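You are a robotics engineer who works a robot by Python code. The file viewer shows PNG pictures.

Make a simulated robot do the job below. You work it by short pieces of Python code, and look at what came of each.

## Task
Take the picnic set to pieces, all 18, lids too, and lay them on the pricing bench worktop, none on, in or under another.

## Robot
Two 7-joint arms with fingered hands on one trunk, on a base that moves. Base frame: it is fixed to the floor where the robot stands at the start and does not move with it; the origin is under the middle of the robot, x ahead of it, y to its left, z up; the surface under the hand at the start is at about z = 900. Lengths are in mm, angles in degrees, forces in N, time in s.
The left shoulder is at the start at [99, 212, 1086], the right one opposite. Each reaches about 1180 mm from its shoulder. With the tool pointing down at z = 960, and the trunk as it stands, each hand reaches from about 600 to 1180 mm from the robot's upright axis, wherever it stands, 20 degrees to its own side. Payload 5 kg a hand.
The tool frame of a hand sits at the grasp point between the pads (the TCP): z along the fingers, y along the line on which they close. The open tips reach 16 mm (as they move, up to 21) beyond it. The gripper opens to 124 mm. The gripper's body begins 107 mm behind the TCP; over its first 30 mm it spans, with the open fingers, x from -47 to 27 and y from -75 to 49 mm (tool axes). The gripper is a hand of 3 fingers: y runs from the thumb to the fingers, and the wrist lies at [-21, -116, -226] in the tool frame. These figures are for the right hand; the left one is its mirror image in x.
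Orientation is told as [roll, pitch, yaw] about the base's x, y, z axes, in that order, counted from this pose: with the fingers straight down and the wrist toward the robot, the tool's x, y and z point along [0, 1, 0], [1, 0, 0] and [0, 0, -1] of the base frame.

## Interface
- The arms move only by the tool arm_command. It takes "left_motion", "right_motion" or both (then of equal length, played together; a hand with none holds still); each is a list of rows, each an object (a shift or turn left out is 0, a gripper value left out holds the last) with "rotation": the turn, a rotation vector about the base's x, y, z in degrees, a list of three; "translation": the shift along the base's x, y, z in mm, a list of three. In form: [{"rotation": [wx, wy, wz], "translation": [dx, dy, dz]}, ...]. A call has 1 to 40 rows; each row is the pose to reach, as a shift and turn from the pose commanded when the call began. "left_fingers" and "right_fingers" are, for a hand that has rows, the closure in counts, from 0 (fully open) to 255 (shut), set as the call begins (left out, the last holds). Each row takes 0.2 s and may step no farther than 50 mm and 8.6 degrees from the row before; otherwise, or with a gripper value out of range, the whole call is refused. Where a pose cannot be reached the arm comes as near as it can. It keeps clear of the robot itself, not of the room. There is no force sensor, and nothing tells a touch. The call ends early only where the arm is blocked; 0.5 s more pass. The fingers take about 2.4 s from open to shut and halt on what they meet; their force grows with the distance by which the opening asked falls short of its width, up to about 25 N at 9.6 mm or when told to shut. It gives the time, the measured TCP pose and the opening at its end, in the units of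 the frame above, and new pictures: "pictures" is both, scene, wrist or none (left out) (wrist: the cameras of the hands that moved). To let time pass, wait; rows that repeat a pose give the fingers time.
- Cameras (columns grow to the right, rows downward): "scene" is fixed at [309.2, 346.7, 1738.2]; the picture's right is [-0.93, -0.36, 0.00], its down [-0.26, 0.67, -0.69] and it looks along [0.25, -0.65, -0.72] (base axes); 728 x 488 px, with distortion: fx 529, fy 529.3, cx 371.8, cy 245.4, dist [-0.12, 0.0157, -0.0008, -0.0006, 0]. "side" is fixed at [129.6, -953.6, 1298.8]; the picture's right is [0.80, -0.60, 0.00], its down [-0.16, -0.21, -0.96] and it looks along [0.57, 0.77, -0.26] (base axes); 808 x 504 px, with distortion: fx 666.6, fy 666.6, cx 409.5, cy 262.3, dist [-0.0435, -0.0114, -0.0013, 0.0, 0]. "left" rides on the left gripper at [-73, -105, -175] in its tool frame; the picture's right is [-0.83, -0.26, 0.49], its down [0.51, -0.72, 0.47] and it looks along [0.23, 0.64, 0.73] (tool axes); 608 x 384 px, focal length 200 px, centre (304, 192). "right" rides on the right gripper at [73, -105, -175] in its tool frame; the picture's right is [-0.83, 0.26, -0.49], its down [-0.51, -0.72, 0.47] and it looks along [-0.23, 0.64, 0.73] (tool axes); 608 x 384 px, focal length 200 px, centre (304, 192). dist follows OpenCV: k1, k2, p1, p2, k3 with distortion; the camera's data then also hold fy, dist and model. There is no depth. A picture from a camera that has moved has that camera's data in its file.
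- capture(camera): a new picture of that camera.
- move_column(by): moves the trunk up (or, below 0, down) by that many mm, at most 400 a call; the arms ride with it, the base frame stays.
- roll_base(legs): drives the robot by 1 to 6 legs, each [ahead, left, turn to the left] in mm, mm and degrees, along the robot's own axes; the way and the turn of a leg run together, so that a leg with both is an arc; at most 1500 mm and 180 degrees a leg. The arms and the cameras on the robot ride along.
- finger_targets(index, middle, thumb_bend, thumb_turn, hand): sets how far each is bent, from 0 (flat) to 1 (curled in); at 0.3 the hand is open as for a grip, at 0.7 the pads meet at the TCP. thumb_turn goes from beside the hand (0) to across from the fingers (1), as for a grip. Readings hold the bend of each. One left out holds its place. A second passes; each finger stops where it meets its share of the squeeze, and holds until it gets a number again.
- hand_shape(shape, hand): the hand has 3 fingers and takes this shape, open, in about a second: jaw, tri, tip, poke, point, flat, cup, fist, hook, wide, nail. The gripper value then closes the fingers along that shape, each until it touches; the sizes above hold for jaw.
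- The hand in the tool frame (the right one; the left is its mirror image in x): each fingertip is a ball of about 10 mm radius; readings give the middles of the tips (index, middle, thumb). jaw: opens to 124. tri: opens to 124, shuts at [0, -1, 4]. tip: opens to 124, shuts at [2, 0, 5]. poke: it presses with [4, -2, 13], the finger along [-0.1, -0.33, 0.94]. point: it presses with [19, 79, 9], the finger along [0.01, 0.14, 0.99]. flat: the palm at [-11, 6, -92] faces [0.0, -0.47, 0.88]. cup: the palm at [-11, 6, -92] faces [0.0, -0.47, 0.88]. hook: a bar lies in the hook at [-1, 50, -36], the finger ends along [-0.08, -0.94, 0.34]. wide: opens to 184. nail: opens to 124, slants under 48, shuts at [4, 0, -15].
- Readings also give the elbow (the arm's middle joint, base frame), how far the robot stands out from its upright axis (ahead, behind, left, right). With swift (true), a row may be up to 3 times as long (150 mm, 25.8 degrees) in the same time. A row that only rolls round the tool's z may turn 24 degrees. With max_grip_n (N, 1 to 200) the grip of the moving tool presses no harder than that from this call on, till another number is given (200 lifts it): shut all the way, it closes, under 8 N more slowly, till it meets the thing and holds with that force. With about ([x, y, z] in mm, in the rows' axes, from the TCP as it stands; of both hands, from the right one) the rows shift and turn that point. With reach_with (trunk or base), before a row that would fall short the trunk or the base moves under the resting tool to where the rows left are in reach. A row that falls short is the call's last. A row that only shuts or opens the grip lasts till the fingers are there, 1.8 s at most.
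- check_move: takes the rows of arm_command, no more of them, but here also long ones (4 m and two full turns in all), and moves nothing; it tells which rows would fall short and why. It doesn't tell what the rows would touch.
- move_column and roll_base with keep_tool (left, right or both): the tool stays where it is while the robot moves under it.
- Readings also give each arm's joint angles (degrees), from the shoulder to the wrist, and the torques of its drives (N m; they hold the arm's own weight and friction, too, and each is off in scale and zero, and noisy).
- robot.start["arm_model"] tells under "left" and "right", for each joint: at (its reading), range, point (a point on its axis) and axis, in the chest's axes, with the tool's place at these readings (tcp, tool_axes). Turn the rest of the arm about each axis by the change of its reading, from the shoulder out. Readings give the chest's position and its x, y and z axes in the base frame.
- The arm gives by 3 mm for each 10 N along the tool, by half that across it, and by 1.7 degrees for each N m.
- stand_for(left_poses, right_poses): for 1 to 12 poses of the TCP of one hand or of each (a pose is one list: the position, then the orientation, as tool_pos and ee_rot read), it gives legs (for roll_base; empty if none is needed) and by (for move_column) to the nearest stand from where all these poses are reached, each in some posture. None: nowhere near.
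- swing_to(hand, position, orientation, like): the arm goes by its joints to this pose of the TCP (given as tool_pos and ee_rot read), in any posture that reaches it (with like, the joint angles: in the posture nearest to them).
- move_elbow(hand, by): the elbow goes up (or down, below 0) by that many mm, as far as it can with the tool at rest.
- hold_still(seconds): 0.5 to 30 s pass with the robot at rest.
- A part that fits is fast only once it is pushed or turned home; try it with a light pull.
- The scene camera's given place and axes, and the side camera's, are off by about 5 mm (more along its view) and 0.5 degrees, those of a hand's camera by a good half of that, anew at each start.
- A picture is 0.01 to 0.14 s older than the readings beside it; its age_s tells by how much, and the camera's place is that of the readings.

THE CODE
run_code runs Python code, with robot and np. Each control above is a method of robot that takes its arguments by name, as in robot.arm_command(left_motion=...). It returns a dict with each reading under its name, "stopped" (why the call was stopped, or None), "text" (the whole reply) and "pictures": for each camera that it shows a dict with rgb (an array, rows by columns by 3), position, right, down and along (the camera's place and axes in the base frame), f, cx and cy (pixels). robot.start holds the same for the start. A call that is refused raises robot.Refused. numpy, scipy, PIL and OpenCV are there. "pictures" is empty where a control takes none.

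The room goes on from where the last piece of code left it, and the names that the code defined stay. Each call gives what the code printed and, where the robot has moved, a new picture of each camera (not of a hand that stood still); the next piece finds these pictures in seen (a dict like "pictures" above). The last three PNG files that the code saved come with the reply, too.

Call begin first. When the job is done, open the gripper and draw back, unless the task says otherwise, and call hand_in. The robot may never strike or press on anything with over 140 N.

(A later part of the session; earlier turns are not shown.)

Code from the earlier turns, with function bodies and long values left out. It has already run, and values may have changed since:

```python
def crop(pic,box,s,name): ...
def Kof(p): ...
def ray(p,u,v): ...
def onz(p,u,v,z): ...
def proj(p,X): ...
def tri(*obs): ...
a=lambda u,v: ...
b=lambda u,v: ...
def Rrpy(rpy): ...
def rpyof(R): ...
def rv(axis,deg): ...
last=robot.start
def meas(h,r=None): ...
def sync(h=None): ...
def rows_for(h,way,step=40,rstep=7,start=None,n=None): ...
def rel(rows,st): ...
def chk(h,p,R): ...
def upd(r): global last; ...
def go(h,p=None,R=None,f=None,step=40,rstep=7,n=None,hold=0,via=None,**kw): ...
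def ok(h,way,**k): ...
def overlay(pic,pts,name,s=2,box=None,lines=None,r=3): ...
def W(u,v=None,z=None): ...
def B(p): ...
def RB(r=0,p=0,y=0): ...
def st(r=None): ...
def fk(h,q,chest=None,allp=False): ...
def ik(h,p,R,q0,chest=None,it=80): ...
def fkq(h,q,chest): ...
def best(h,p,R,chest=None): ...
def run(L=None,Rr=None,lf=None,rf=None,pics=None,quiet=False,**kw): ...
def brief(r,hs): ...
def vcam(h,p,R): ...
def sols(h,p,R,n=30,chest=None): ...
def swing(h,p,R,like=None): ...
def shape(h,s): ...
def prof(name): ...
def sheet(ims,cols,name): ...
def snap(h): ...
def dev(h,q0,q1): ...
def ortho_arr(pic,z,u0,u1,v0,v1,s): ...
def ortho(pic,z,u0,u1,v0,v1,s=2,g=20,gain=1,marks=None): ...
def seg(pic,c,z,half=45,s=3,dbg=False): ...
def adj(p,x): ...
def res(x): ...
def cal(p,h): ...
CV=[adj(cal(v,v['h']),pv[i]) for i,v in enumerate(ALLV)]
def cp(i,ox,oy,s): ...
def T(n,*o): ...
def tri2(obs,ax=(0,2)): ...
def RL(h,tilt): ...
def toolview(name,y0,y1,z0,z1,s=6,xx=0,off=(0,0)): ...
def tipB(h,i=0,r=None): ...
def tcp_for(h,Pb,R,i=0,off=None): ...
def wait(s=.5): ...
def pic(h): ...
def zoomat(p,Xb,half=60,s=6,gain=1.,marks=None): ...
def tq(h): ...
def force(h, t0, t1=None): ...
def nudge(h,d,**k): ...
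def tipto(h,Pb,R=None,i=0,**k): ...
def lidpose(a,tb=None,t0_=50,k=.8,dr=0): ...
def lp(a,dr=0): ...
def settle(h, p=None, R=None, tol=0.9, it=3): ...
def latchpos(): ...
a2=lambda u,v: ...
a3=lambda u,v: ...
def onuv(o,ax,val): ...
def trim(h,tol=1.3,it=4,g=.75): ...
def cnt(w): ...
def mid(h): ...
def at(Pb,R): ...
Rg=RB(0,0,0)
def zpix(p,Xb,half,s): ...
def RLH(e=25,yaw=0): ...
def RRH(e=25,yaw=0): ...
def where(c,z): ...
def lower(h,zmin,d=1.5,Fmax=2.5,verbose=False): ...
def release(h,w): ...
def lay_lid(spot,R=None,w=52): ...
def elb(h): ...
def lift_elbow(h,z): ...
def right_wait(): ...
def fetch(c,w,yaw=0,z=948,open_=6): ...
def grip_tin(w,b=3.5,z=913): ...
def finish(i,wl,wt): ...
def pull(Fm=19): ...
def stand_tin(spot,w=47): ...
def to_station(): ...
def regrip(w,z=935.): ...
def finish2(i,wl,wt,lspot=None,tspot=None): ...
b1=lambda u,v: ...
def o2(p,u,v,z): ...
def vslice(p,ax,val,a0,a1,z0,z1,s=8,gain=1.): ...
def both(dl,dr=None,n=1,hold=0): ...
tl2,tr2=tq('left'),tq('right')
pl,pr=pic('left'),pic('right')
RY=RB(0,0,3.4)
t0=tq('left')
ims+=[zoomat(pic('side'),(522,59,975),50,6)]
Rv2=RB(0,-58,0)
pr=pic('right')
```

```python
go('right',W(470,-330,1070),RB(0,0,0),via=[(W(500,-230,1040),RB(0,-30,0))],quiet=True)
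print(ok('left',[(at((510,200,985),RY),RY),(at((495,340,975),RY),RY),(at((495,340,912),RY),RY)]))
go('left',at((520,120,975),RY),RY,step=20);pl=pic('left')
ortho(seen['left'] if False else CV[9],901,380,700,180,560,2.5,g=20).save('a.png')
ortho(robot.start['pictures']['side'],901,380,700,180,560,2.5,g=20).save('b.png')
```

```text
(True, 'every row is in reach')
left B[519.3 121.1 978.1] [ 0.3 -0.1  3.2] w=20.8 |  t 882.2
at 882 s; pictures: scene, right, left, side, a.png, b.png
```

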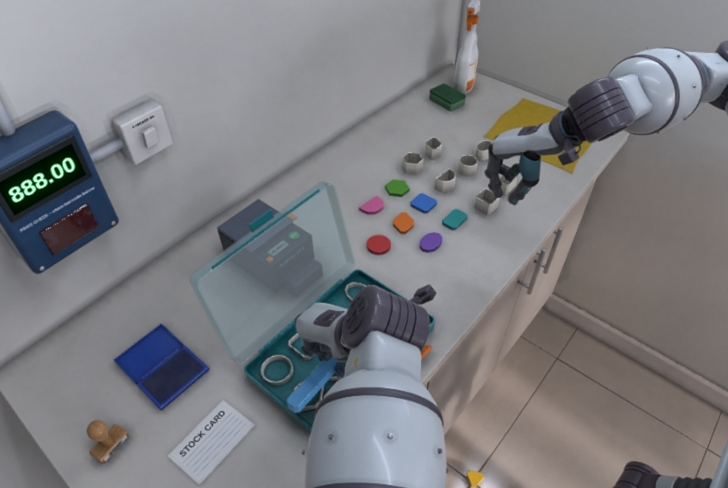

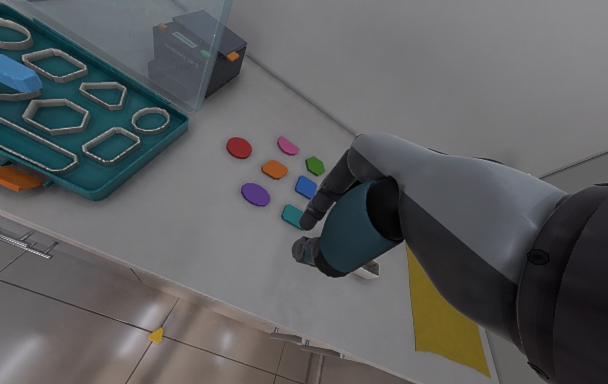

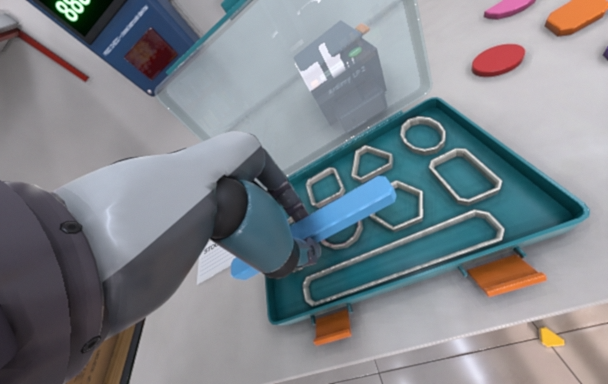

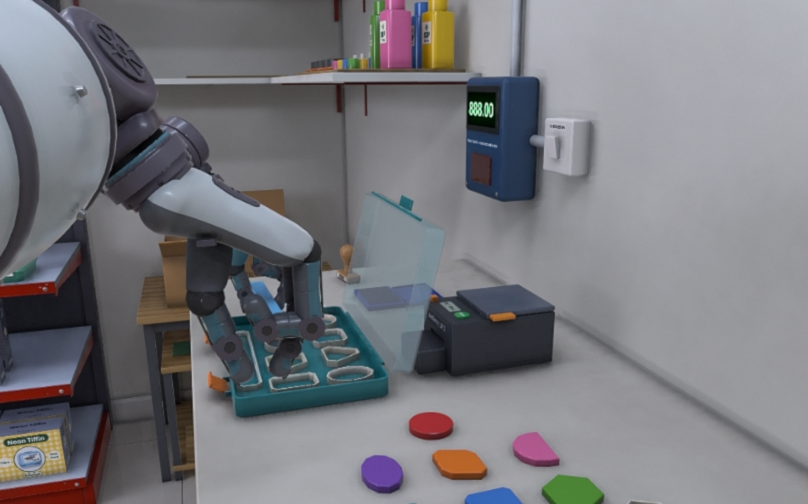

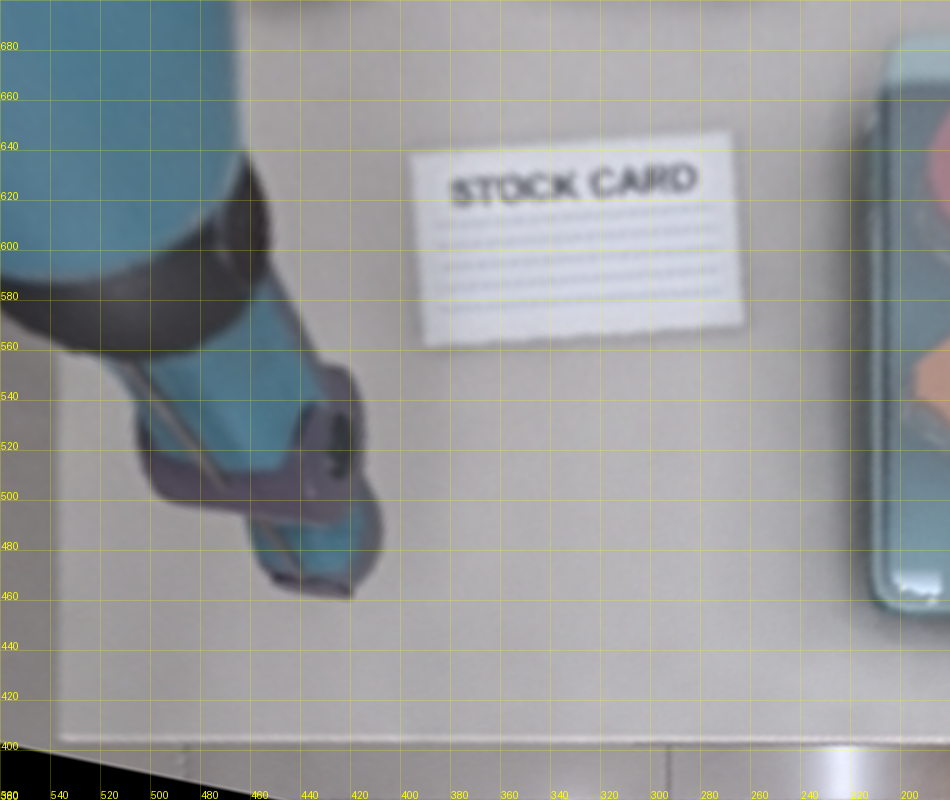

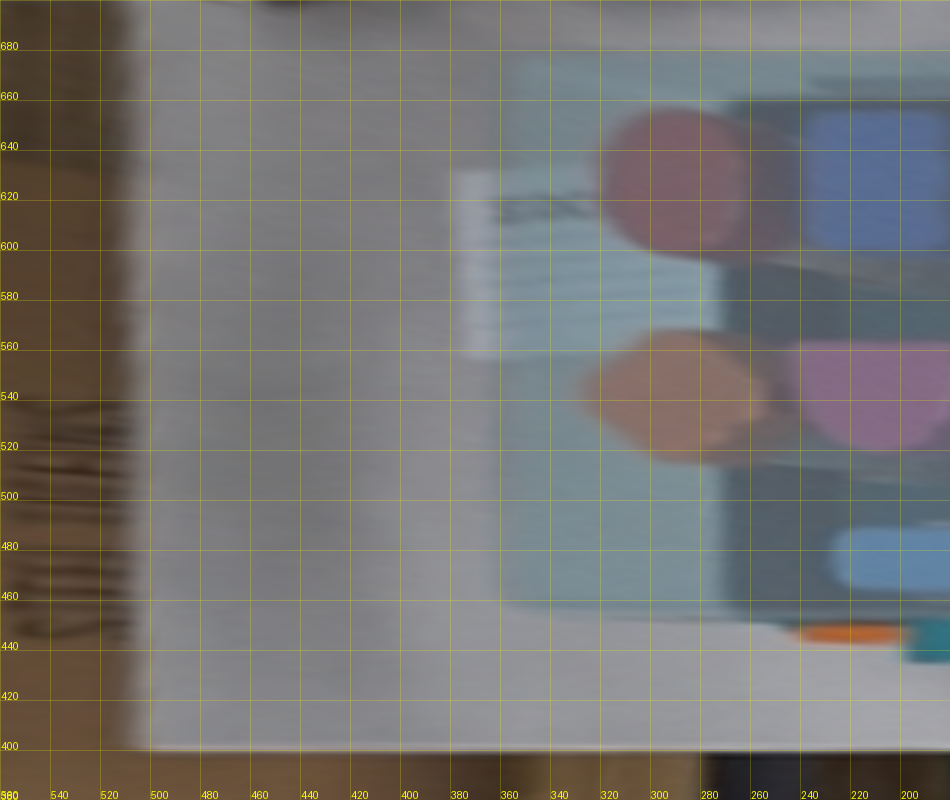

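```python
go('left',at((492,372,965),Rg),Rg,step=22);print(last['left_width'])
go('left',at((492,372,920),Rg),Rg,step=10,hold=2);trim('left',tol=2,it=2)
print(lower('left',908,Fmax=2.2))
release('left',36);nudge('left',(0,0,80),step=18);sync();st()
```

```text
left B[491.4 371.6 969. ] [ 0.1 -0.4 -0. ] w=20.8 |  t 885.1 
20.8
left B[492.3 374.6 923.9] [ 0.2 -0.3  0. ] w=20.8 |  t 886.6 
(array([492.9, 371.7, 912.1]), array([-0.5,  0.2,  3.2]))
left B [491.4 372.3 995.8] rpy [-0.   0.1 -0. ] w 34.3 q [95.6, 90.6, -69.5, 111.2, 74.7, -54.2, 25.6] elb [ -51.5  515.4 1231.9]
right B [ 470.3 -329.7 1070.1] rpy [ 0.3  0.1 -0.1] w 11.1 q [119.8, 57.1, -82.9, 132.0, 61.2, -85.9, 75.0] elb [ 213.1 -767.2 1248.7]
at 894 s; pictures: scene, left, side
```

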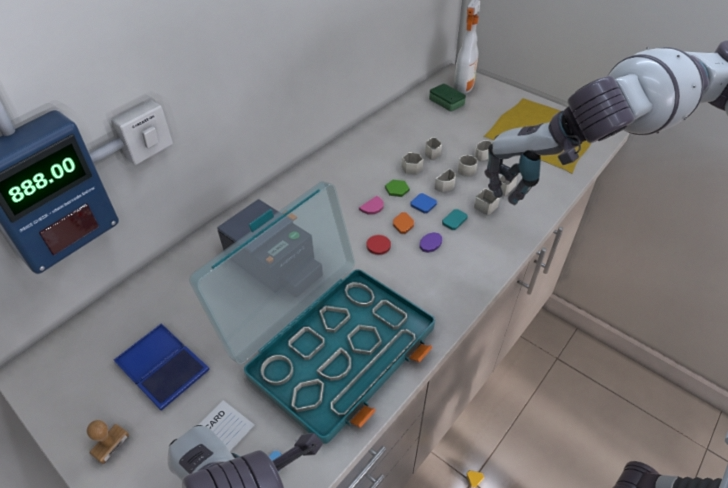

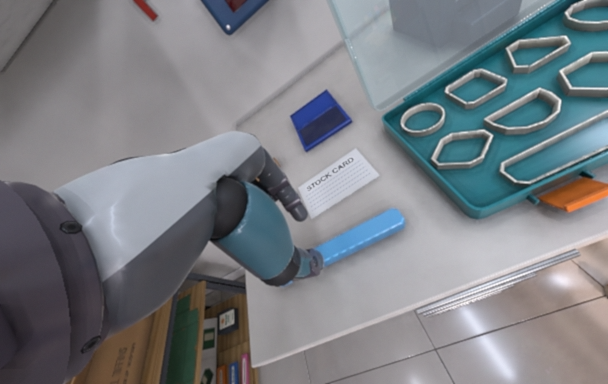

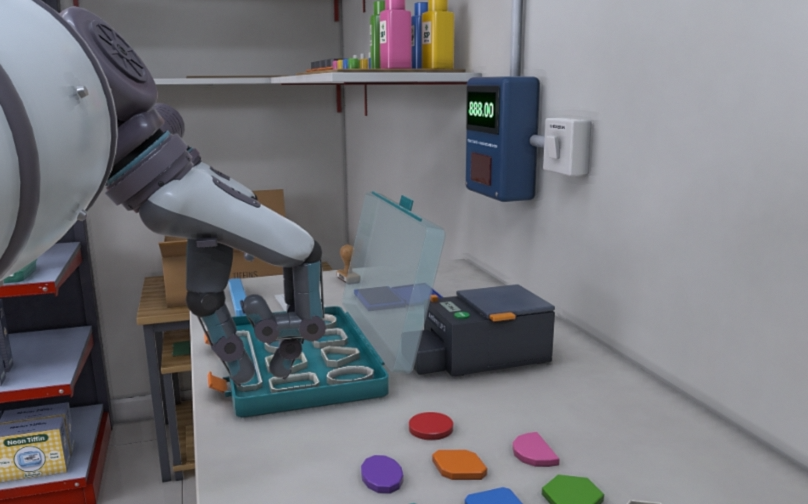

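```python
go('left',W(430,150,1080),RB(0,0,-10),via=[(W(480,330,1080),Rg)],quiet=True)
go('right',W(430,-400,1080),RB(0,0,10),quiet=True)
r=upd(robot.roll_base(legs=[[-270,0,0]]));wait(1);sync();st();print(B([*r['robot x, y, heading'][:2],0]),r['stopped'],r['stands out'])
r=upd(robot.move_column(by=-200));wait(.5);sync();st();print(r['text'].split('right_elbow')[1])
```

```text
left B [ 157.3  150.7 1083. ] rpy [  0.3  -0.2 -10. ] w 34.2 q [105.8, 82.2, -65.8, 133.0, 72.4, -72.1, 42.8] elb [-254.6  505.1 1224.9]
right B [ 159.9 -401.  1079.1] rpy [-0.2 -0.2  9.9] w 11.1 q [118.9, 70.9, -79.7, 136.4, 67.3, -76.9, 57.8] elb [-158.6 -826.3 1241.1]
[-422.5 -175.2    0. ] None [641.0, 261.0, 765.0, 731.0]
left B [158.  151.  883.1] rpy [  0.4  -0.2 -10. ] w 34.2 q [78.2, 82.4, -25.7, 137.9, 71.4, -76.3, 42.5] elb [-241.3  509.3 1001.2]
right B [ 160.4 -401.3  879.6] rpy [-0.2 -0.1  9.9] w 11.1 q [92.4, 65.2, -37.7, 141.3, 63.7, -92.3, 53.4] elb [-117.6 -811.7  929.1]
: [-366.5, -733.7, 929.1]
trunk travel left (down, up): [-226.0, 338.0]
robot x, y, heading: [-456.3, -33.7, -18.1]
stands out: [640.0, 302.0, 770.0, 726.0]
chest position: [-369.3, -62.7, 1050.9]
chest axes: [[0.7434, -0.2434, -0.6229], [0.3111, 0.9504, 0.0], [0.592, -0.1938, 0.7823]]
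at 905 s; pictures: scene, right, left, side
```

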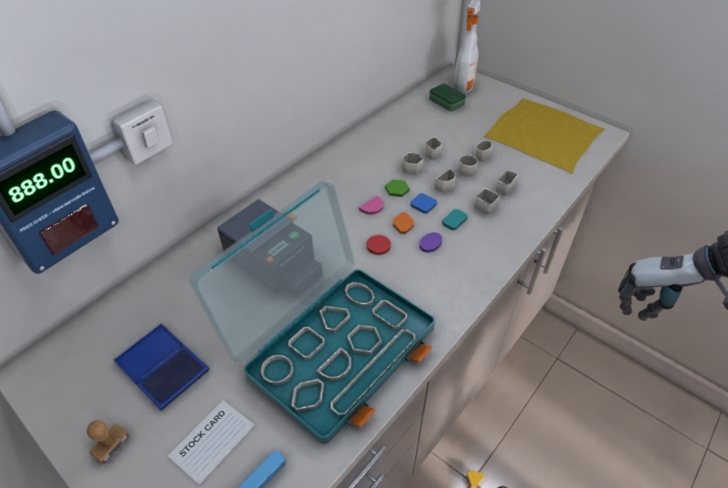

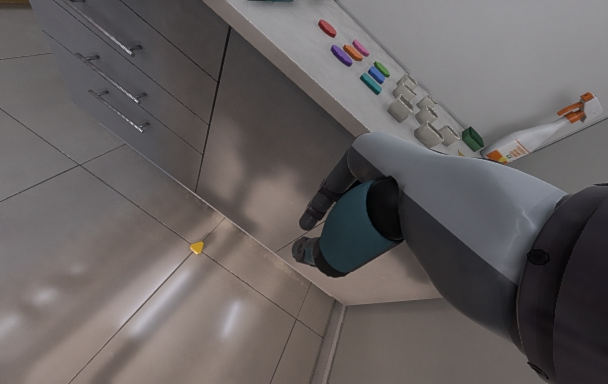

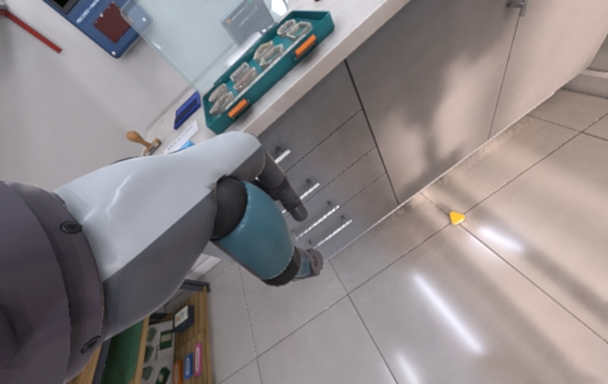

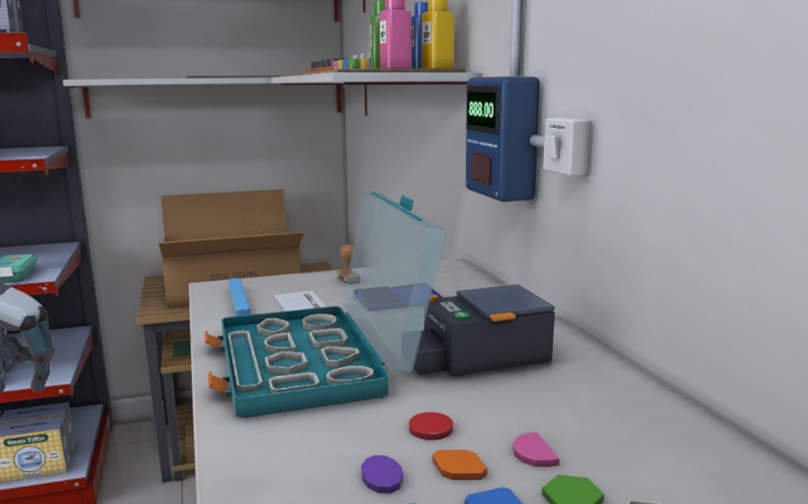

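```python
go('right',W(220,-360,700),RB(0,0,10),quiet=True);go('left',W(230,200,850),RB(0,0,-10),quiet=True)
r=upd(robot.move_column(by=-170));wait(.5);sync();st();print(r['text'].split('right_elbow')[1])
print(ok('right',[(W(250,-320,300),RB(0,0,0)),(W(280,-290,130),RB(0,0,0)),(W(300,-243,20),RB(0,0,0))]))
```

```text
!! right pos err [ 0.8  4.5 -0.4]
left B [230.6 199.3 677.9] rpy [-0.2  0.  -9.9] w 34.2 q [60.9, 87.5, -5.1, 132.6, 73.3, -67.1, 36.0] elb [-223.4  515.   841.2]
right B [ 220.2 -360.7  529.2] rpy [-0.1 -0.1 10.1] w 11.1 q [69.0, 48.3, -27.9, 139.9, 35.2, -92.9, 43.3] elb [-111.  -732.9  559.7]
: [-329.9, -664.0, 552.8]
trunk travel left (down, up): [-56.0, 508.0]
robot x, y, heading: [-456.6, -33.5, -18.1]
stands out: [712.0, 301.0, 773.0, 648.0]
chest position: [-315.4, -81.0, 861.6]
chest axes: [[0.6455, -0.211, -0.734], [0.3107, 0.9505, 0.0], [0.6977, -0.228, 0.6791]]
(True, 'every row is in reach')
at 910 s; pictures: scene, right, left, side
```

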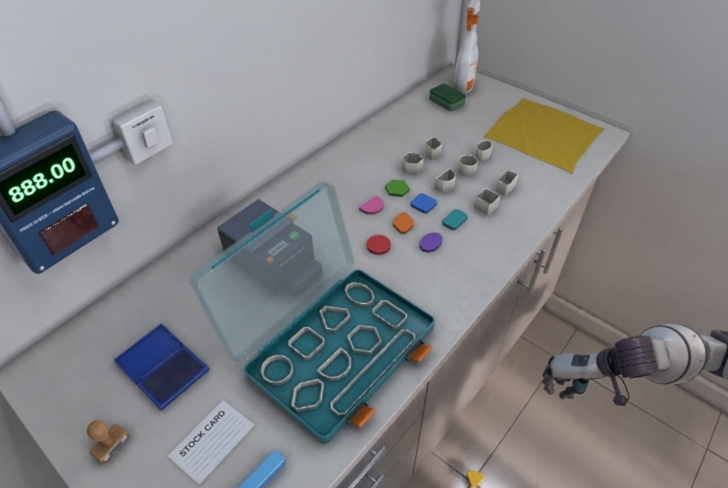

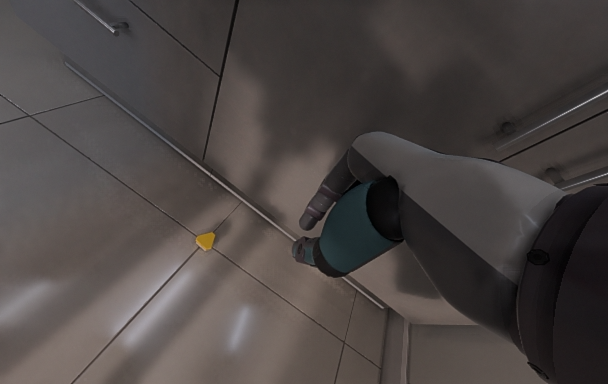

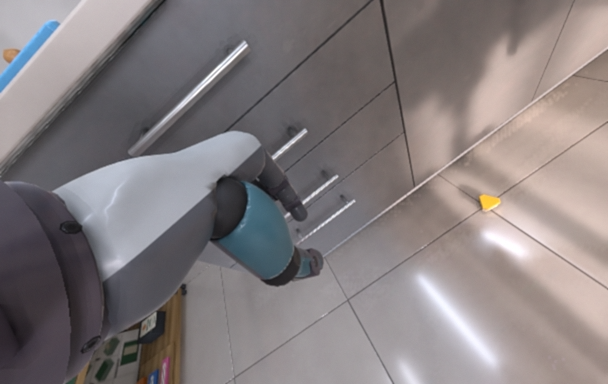

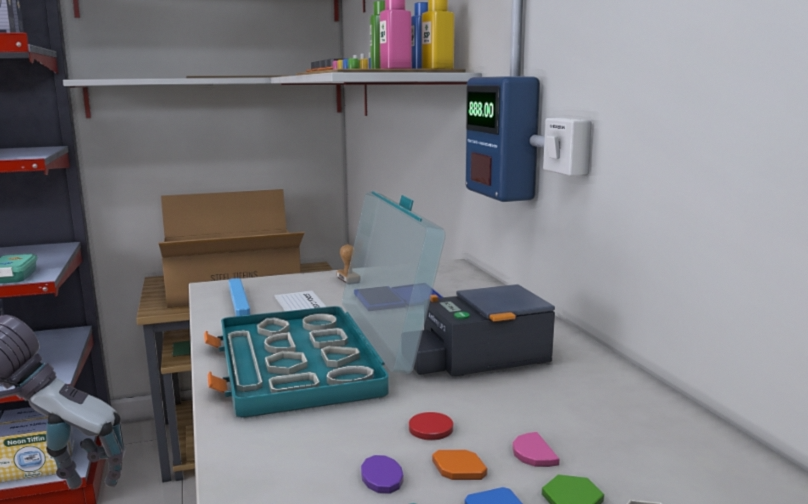

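```python
shape('right','jaw')
go('right',W(280,-340,120),RB(0,-20,0),f=cnt(70),via=[(W(250,-330,300),RB(0,-5,0))],hold=2);wait(.6);F1=pic('right')
go('right',W(285,-190,120),RB(0,5,0),hold=2);wait(.6);F2=pic('right');sync();st()
s1,s2=seg(F1,(300,-243),30),seg(F2,(300,-243),30);print(s1[:2],s2[:2])
sheet([zoomat(F1,(300,-243,20),45,7,1.6),zoomat(F2,(300,-243,20),45,7,1.6)],2,'a.png')
```

```text
right B[ 278.8 -341.3  122.3] [ -0.  -19.9   0. ] w=71.3 |  t 914.2 
right B[ 282.5 -193.   119.6] [-0.   4.9 -0.1] w=71.2 |  t 916.2 
left B [230.3 199.5 678.1] rpy [-0.2  0.  -9.9] w 34.2 q [60.9, 87.6, -5.0, 132.6, 73.4, -67.1, 36.1] elb [-224.6  515.7  842.2]
right B [ 282.6 -192.9  119.5] rpy [0.1 4.8 0.1] w 71.2 q [59.3, 18.1, -46.1, 91.7, -2.8, -65.1, 50.0] elb [-137.3 -508.4  407. ]
(array([ 304.4, -238.1,   30. ]), np.float64(2331.222222222222)) (array([ 304.2, -235.9,   30. ]), np.float64(1678.111111111111))
at 917 s; pictures: scene, right, side, a.png
```

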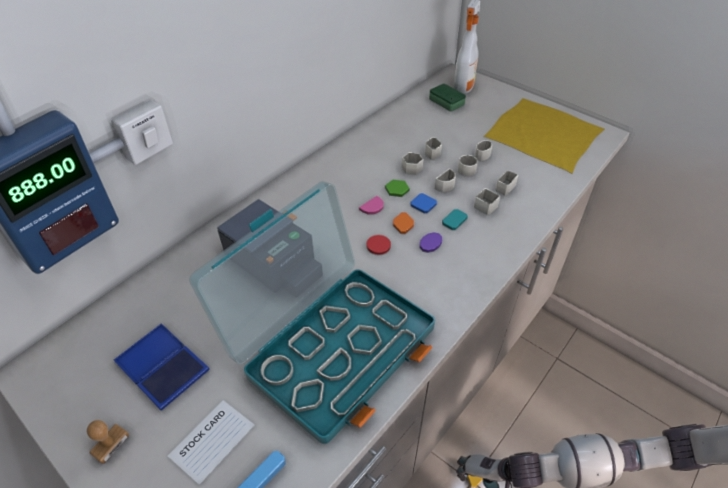

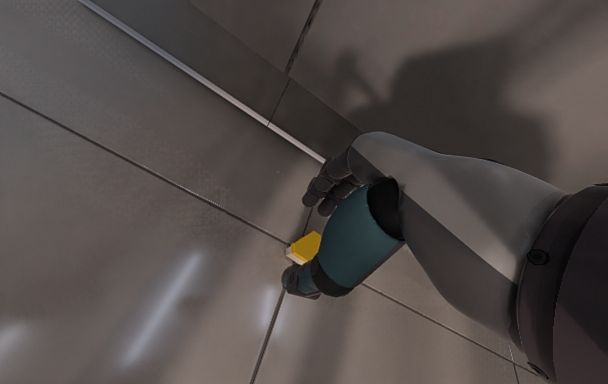

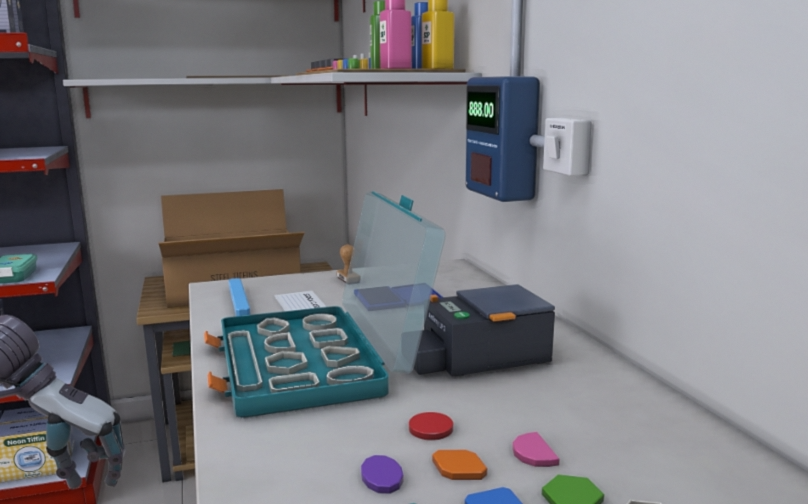

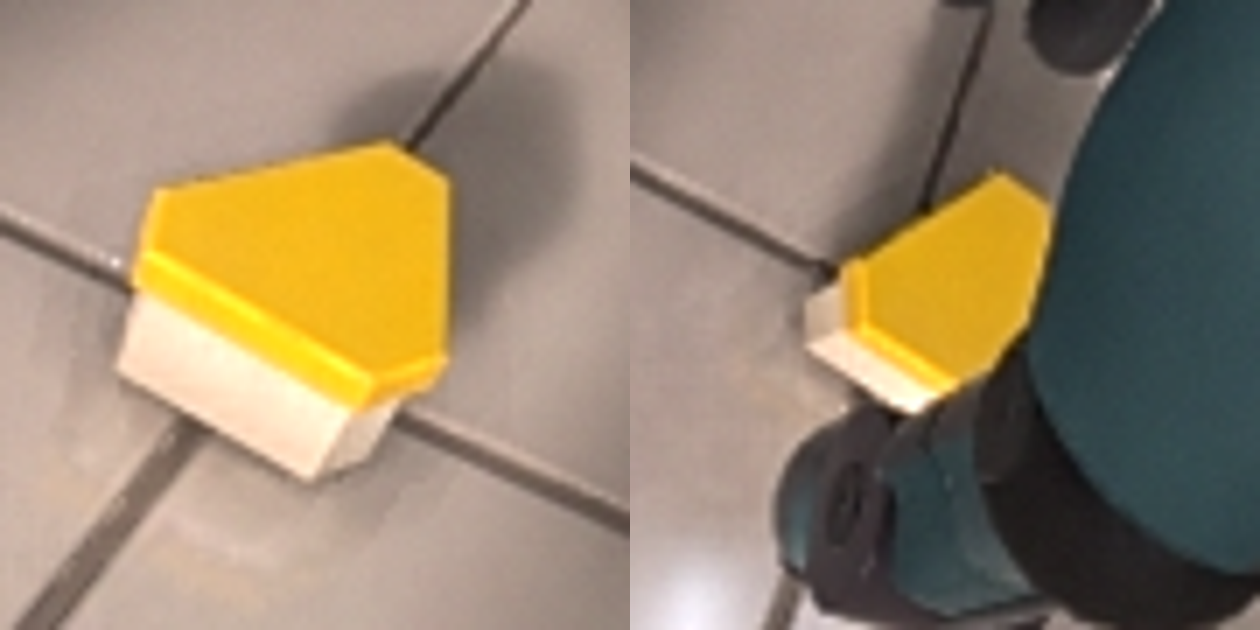

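```python
go('right',W(275,-270,110),RB(0,0,0),hold=2);wait(.6);F3=pic('right');sync()
s3=seg(F3,(304,-240),30);print(s3[:2])
X,e=tri((F1,*proj(F1,W(s1[0]))[0]),(F3,*proj(F3,W(s3[0]))[0]));print(B(X),e)
sheet([ortho(p,34,260,350,-285,-195,5,g=10,gain=1.3) for p in (F1,F2,F3)],3,'a.png')
```

```text
right B[ 278.5 -268.8  111. ] [ 0.1 -0.1  0.1] w=71.2 |  t 917.6 
(array([ 304.9, -241.1,   30. ]), np.float64(2190.111111111111))
[ 301.4 -239.4   34.9] [1.1, 1.1]
at 918 s; pictures: scene, right, side, a.png
```

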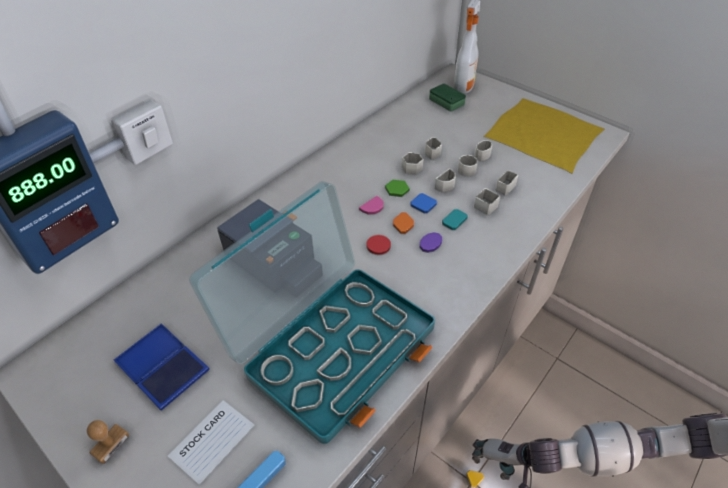

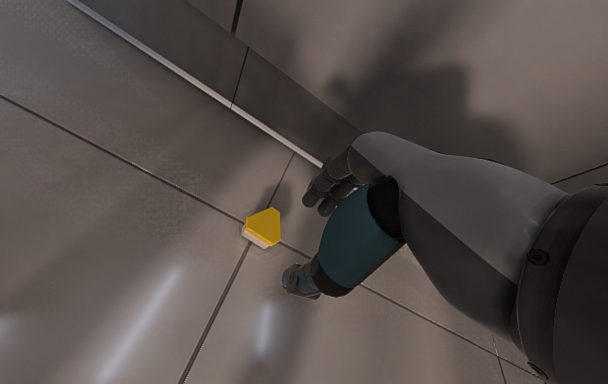

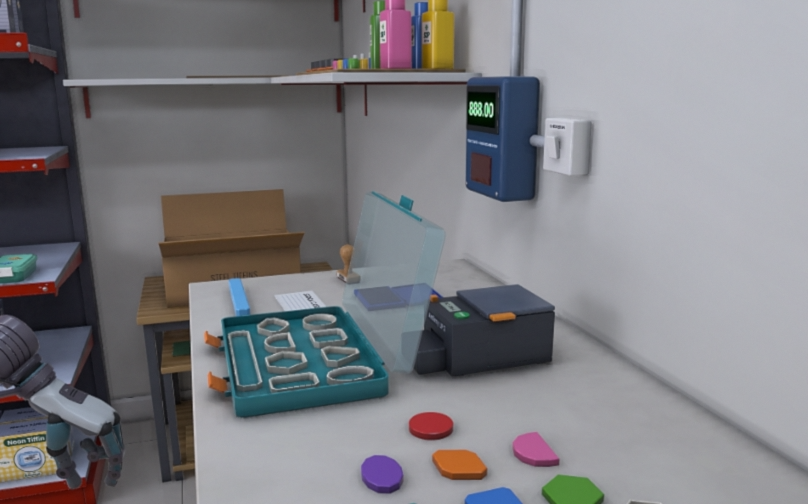

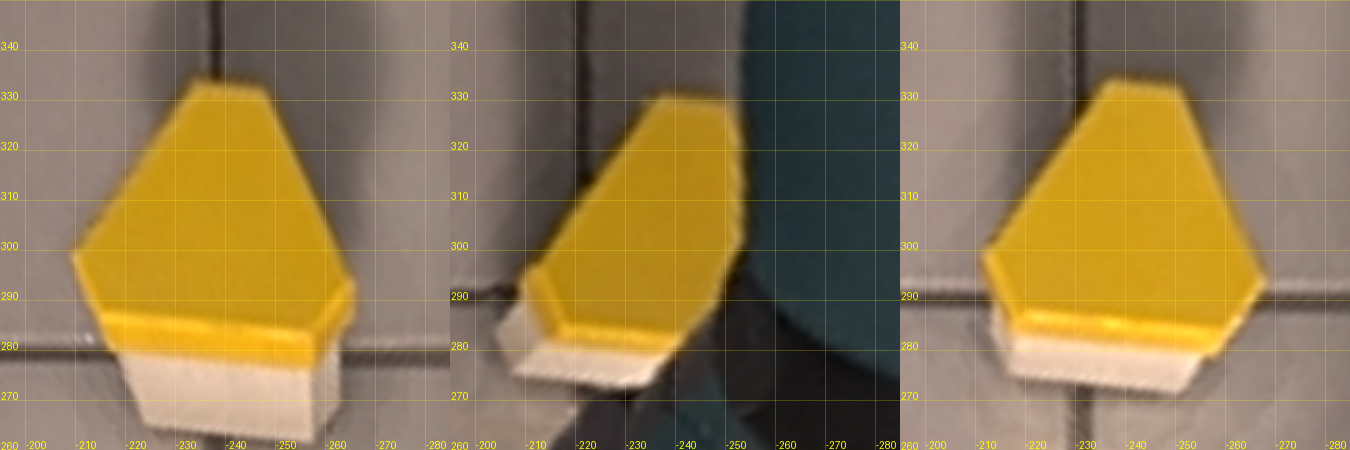

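```python
RF=RB(0,0,54.5);cen=np.array([303.8,-240.8]);dy=np.array([np.cos(np.radians(54.5)),np.sin(np.radians(54.5))])
print(ok('right',[(at((*(cen-4*dy),80),RF),RF),(at((*(cen-4*dy),16),RF),RF)]))
go('right',at((*(cen-4*dy),75),RF),RF,f=cnt(64),hold=2);print(trim('right'));wait(.5)
F4=pic('right');s4=seg(F4,cen,31);print(s4[:2],[tipB('right',i) for i in range(3)])
ortho(F4,35.5,250,350,-295,-185,7,g=10,gain=1.3,marks=[tipB('right',i)[:2] for i in range(3)]+[[tipB('right',2)[:2],tipB('right',2)[:2]+90*dy]]).save('a.png')
```

```text
(True, 'every row is in reach')
right B[ 301.  -242.1   80.6] [-0.1  0.2 54.3] w=67.2 |  t 920.4 
[0.5 0.5 0.3]
(array([ 304.1, -239.3,   31. ]), np.float64(2189.3333333333335)) [array([ 321.6, -202.8,   75.2]), array([ 339.5, -217. ,   75.1]), array([ 276.4, -279. ,   75. ])]
at 922 s; pictures: scene, right, side, a.png
```

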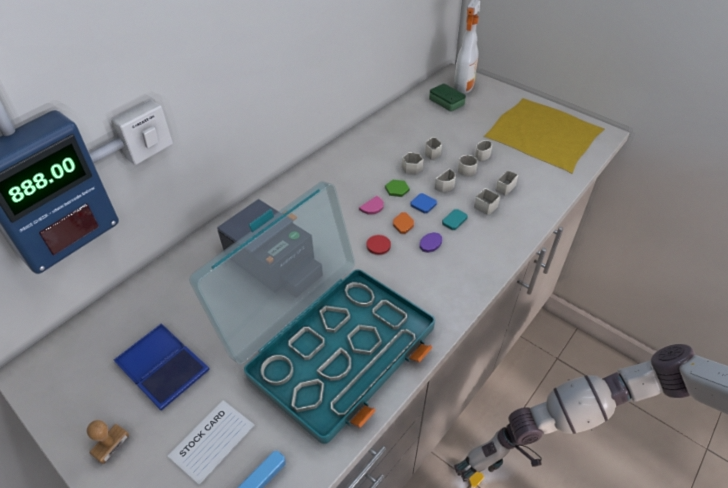

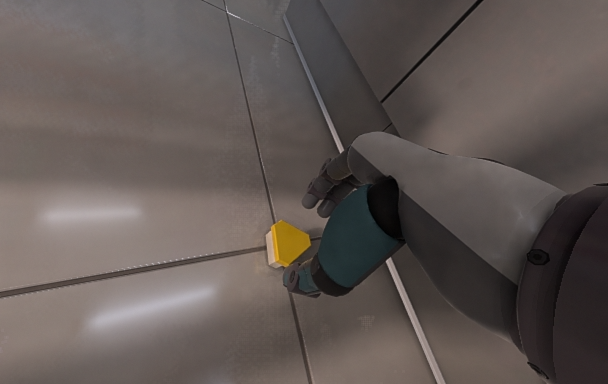

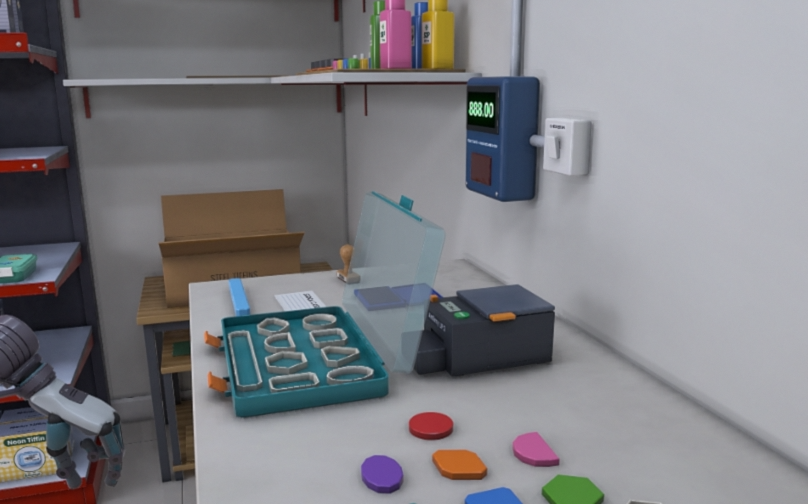

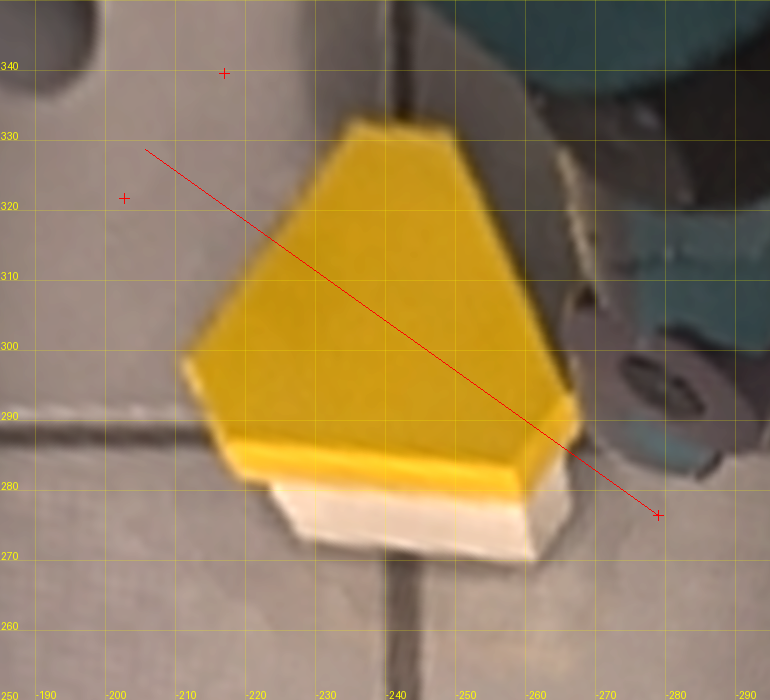

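```python
t0=tq('right');go('right',at((*(cen-4*dy+[.3,.8]),18),RF),RF,step=9,hold=2);print(trim('right',tol=1.1),force('right',t0),[tipB('right',i) for i in range(3)])
ims=[zoomat(pic('right'),(*cen,25),45,5,1.6)]
go('right',f=255,max_grip_n=18,hold=4);print(last['right_fingertips'])
ims+=[zoomat(pic('right'),(*cen,25),45,5,1.6)]
nudge('right',(0,0,20),n=5);print(last['right_width']);wait(4);print(last['right_width'],last['right_fingertips'])
ims+=[zoomat(pic('right'),(*cen,45),45,5,1.6)];sheet(ims,3,'a.png')
```

```text
right B[ 301.2 -242.    22.6] [-0.1 -0.2 54.4] w=67.2 |  t 924.4 
[ 0.1 -0.1 -0.1] [-1.7 -1.8  3.9] [array([ 321.1, -202.4,   17.3]), array([ 339.1, -216.5,   17.1]), array([ 276.6, -279. ,   18. ])]
right B[ 302.2 -242.5   22. ] [ 0.1  0.4 54.9] w=36.6 |  t 927.9 
[[8.9, 25.8, 4.5], [-16.2, 26.1, 5.4], [-0.2, -31.7, 2.9]]
36.6
35.6 [[8.9, 25.8, 4.5], [-16.2, 26.1, 5.4], [0.5, -32.6, 2.7]]
at 933 s; pictures: scene, right, side, a.png
```

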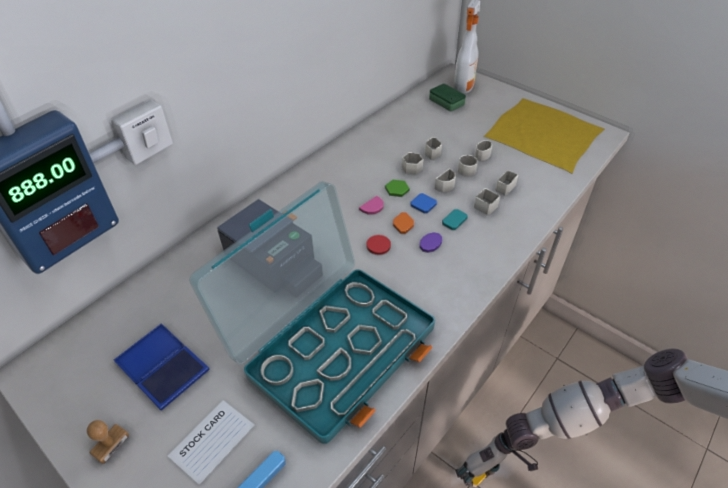

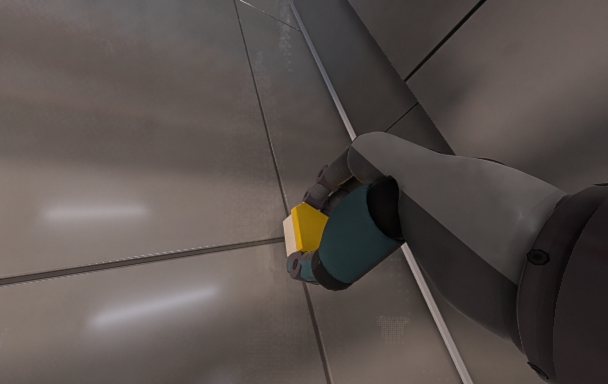

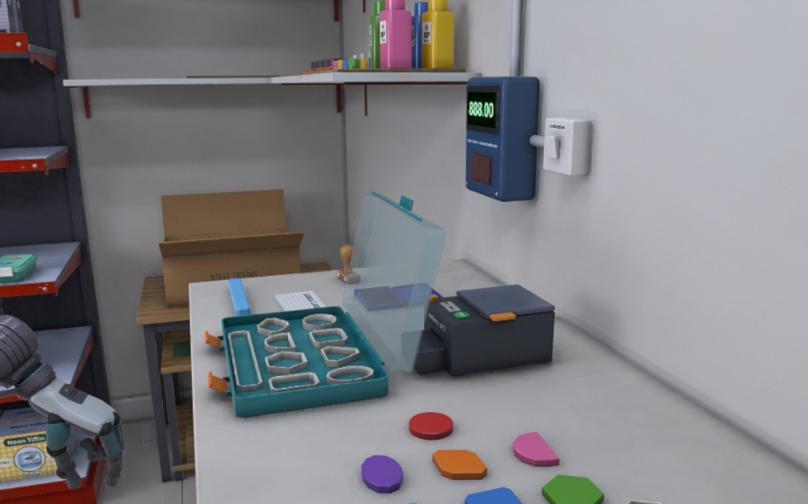

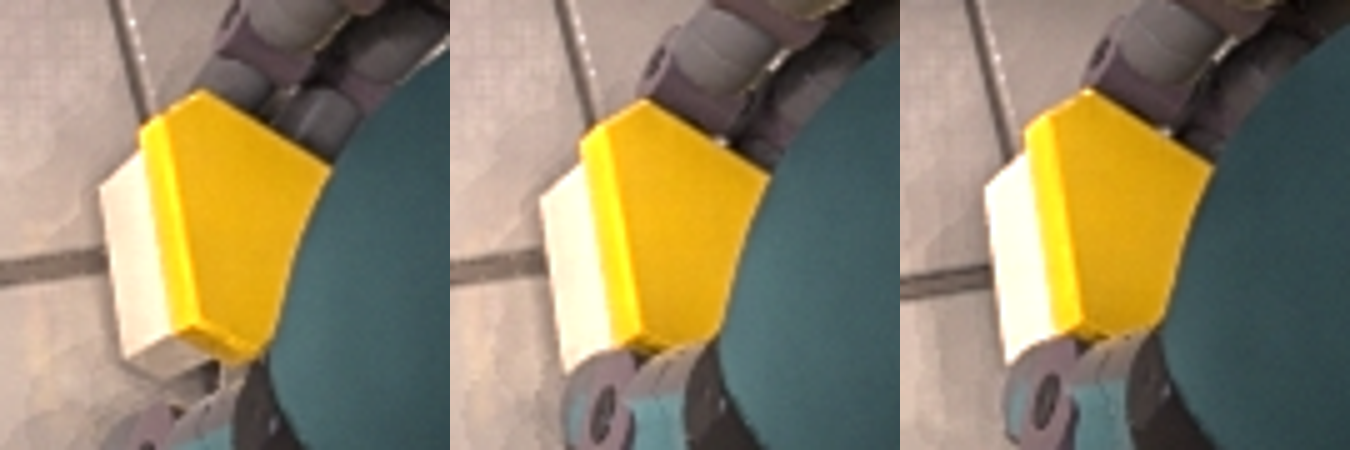

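```python
def held(h='right',w=30):
    if last[h+'_width']<w: raise RuntimeError('grip %s'%last[h+'_width'])
RC=RB(0,0,25)
go('right',W(250,-300,250),RC,step=25,rstep=5);held()
go('right',W(240,-340,480),RC,step=30);held()
r=upd(robot.move_column(by=180));wait(.5);sync();st();print(r['text'].split('right_elbow')[1].split('\n')[1:]);held()
r=upd(robot.move_column(by=170));wait(.5);sync();st();print(r['text'].split('right_elbow')[1].split('\n')[1:]);held()
```

```text
!! right pos err [ 0.4  3.6 -2.6]
right B[ 250.4 -296.4  247.4] [ 0.3 -0.1 25.5] w=35.4 |  t 935.6 
right B[ 238.8 -339.6  478.8] [ 0.2 -0.1 25.6] w=35.2 |  t 937.6 
left B [230.7 199.1 857.7] rpy [-0.4  0.  -9.9] w 34.2 q [66.4, 71.6, -14.2, 125.7, 66.8, -79.4, 29.7] elb [-214.2  487.8  920.6]
right B [ 239.3 -340.3  658.2] rpy [ 0.1  0.  25.2] w 35.2 q [63.6, 46.8, -34.5, 125.2, 40.7, -76.4, 25.7] elb [-142.  -722.   749.1]
['trunk travel left (down, up): [-236.0, 328.0]', 'robot x, y, heading: [-456.1, -33.7, -18.1]', 'stands out: [742.0, 301.0, 756.0, 641.0]', 'chest position: [-371.7, -62.5, 1060.8]', 'chest axes: [[0.7478, -0.2448, -0.6171], [0.3111, 0.9504, 0.0], [0.5865, -0.192, 0.7869]]']
left B [ 229.4  199.8 1027.9] rpy [-0.4  0.  -9.8] w 34.2 q [63.3, 66.4, -16.7, 121.6, 65.0, -83.4, 27.0] elb [-206.8  470.7 1060.7]
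right B [ 238.9 -340.2  828. ] rpy [ 0.   0.1 25.2] w 35.7 q [55.8, 42.2, -31.3, 121.3, 40.9, -79.2, 21.1] elb [-157.1 -697.2  896.2]
['trunk travel left (down, up): [-406.0, 158.0]', 'robot x, y, heading: [-456.2, -33.7, -18.1]', 'stands out: [742.0, 269.0, 741.0, 614.0]', 'chest position: [-400.6, -52.9, 1218.9]', 'chest axes: [[0.8279, -0.2711, -0.4909], [0.3111, 0.9504, -0.0001], [0.4666, -0.1527, 0.8712]]']
at 944 s; pictures: scene, right, left, side
```

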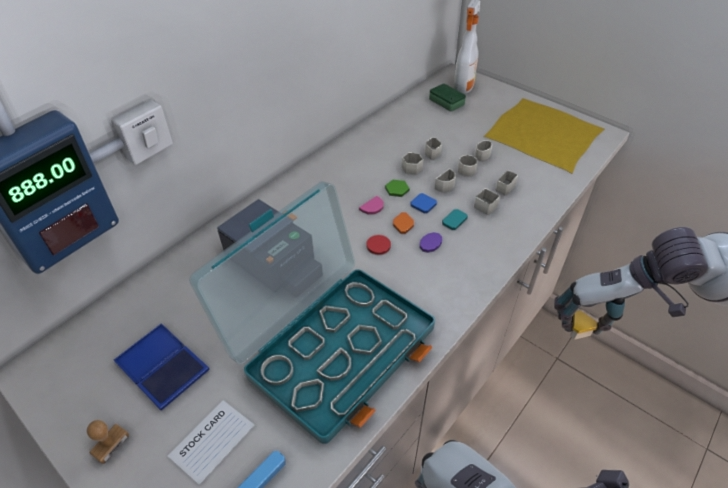

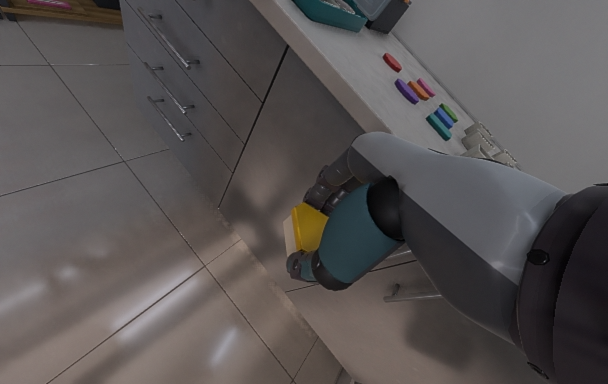

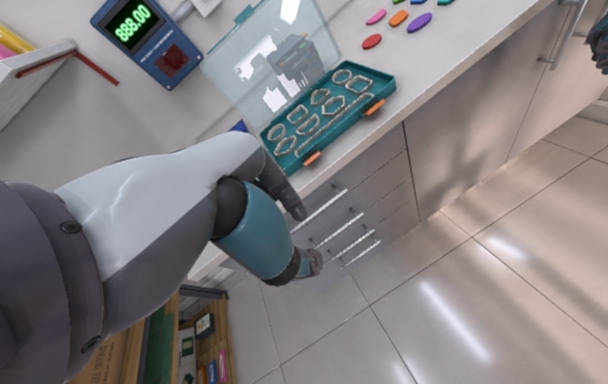

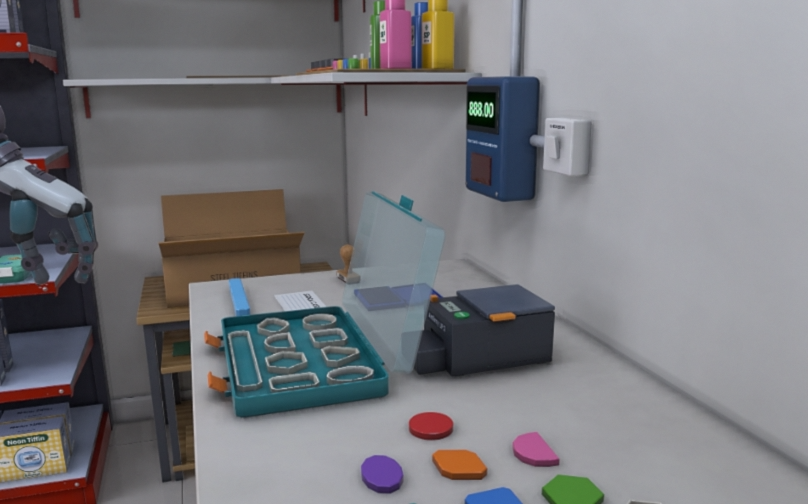

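```python
go('right',W(260,-300,1010),RB(0,0,10),step=30);held();st()
print(ok('right',[(at((490,-230,990),Rg),Rg),(at((490,-230,918),Rg),Rg)]))
go('right',at((490,-230,975),Rg),Rg,step=30);held()
go('right',at((490,-230,925),Rg),Rg,step=12,hold=2);trim('right',tol=2,it=2)
print(lower('right',913,Fmax=2.2))
release('right',62);nudge('right',(0,0,90),step=18);sync()
go('right',W(260,-400,1060),RB(0,0,0),via=[(W(450,-300,1050),Rg)],quiet=True)
go('left',W(230,100,1100),RB(0,0,0),quiet=True)
lift_elbow('left',1220);lift_elbow('right',1200);st()
```

```text
right B[ 260.1 -299.2 1008.5] [ 0.2 -0.1 10.4] w=35.7 |  t 945.8 
left B [ 229.3  199.9 1027.9] rpy [-0.4  0.  -9.8] w 34.2 q [63.2, 66.4, -16.7, 121.6, 65.0, -83.4, 27.0] elb [-206.8  470.7 1060.7]
right B [ 260.1 -299.2 1008.5] rpy [ 0.2 -0.1 10.4] w 35.7 q [76.9, 34.4, -33.5, 123.5, 41.4, -104.2, 40.3] elb [ -25.9 -641.4  958.8]
(True, 'every row is in reach')
right B[ 492.2 -231.8  981.6] [ 0.  -0.1  0.2] w=34.9 |  t 948.2 
right B[ 492.  -230.8  932.4] [-0.1 -0.3  0.3] w=34.9 |  t 949.7 
(array([ 488.3, -226. ,  914.9]), array([1.5, 0.1, 5.3]))
left B [ 232.7  100.9 1097.8] rpy [ 0.3 -0.1 -0.1] w 34.2 q [116.7, 68.0, -72.6, 125.7, 67.3, -82.7, 56.5] elb [-138.3  462.9 1219.9]
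right B [ 258.5 -401.6 1058.9] rpy [-0.1  0.3 -0.1] w 62.7 q [111.3, 61.3, -71.7, 123.8, 61.2, -84.0, 60.9] elb [ -89.1 -789.7 1192.7]
at 967 s; pictures: scene, right, left, side
```

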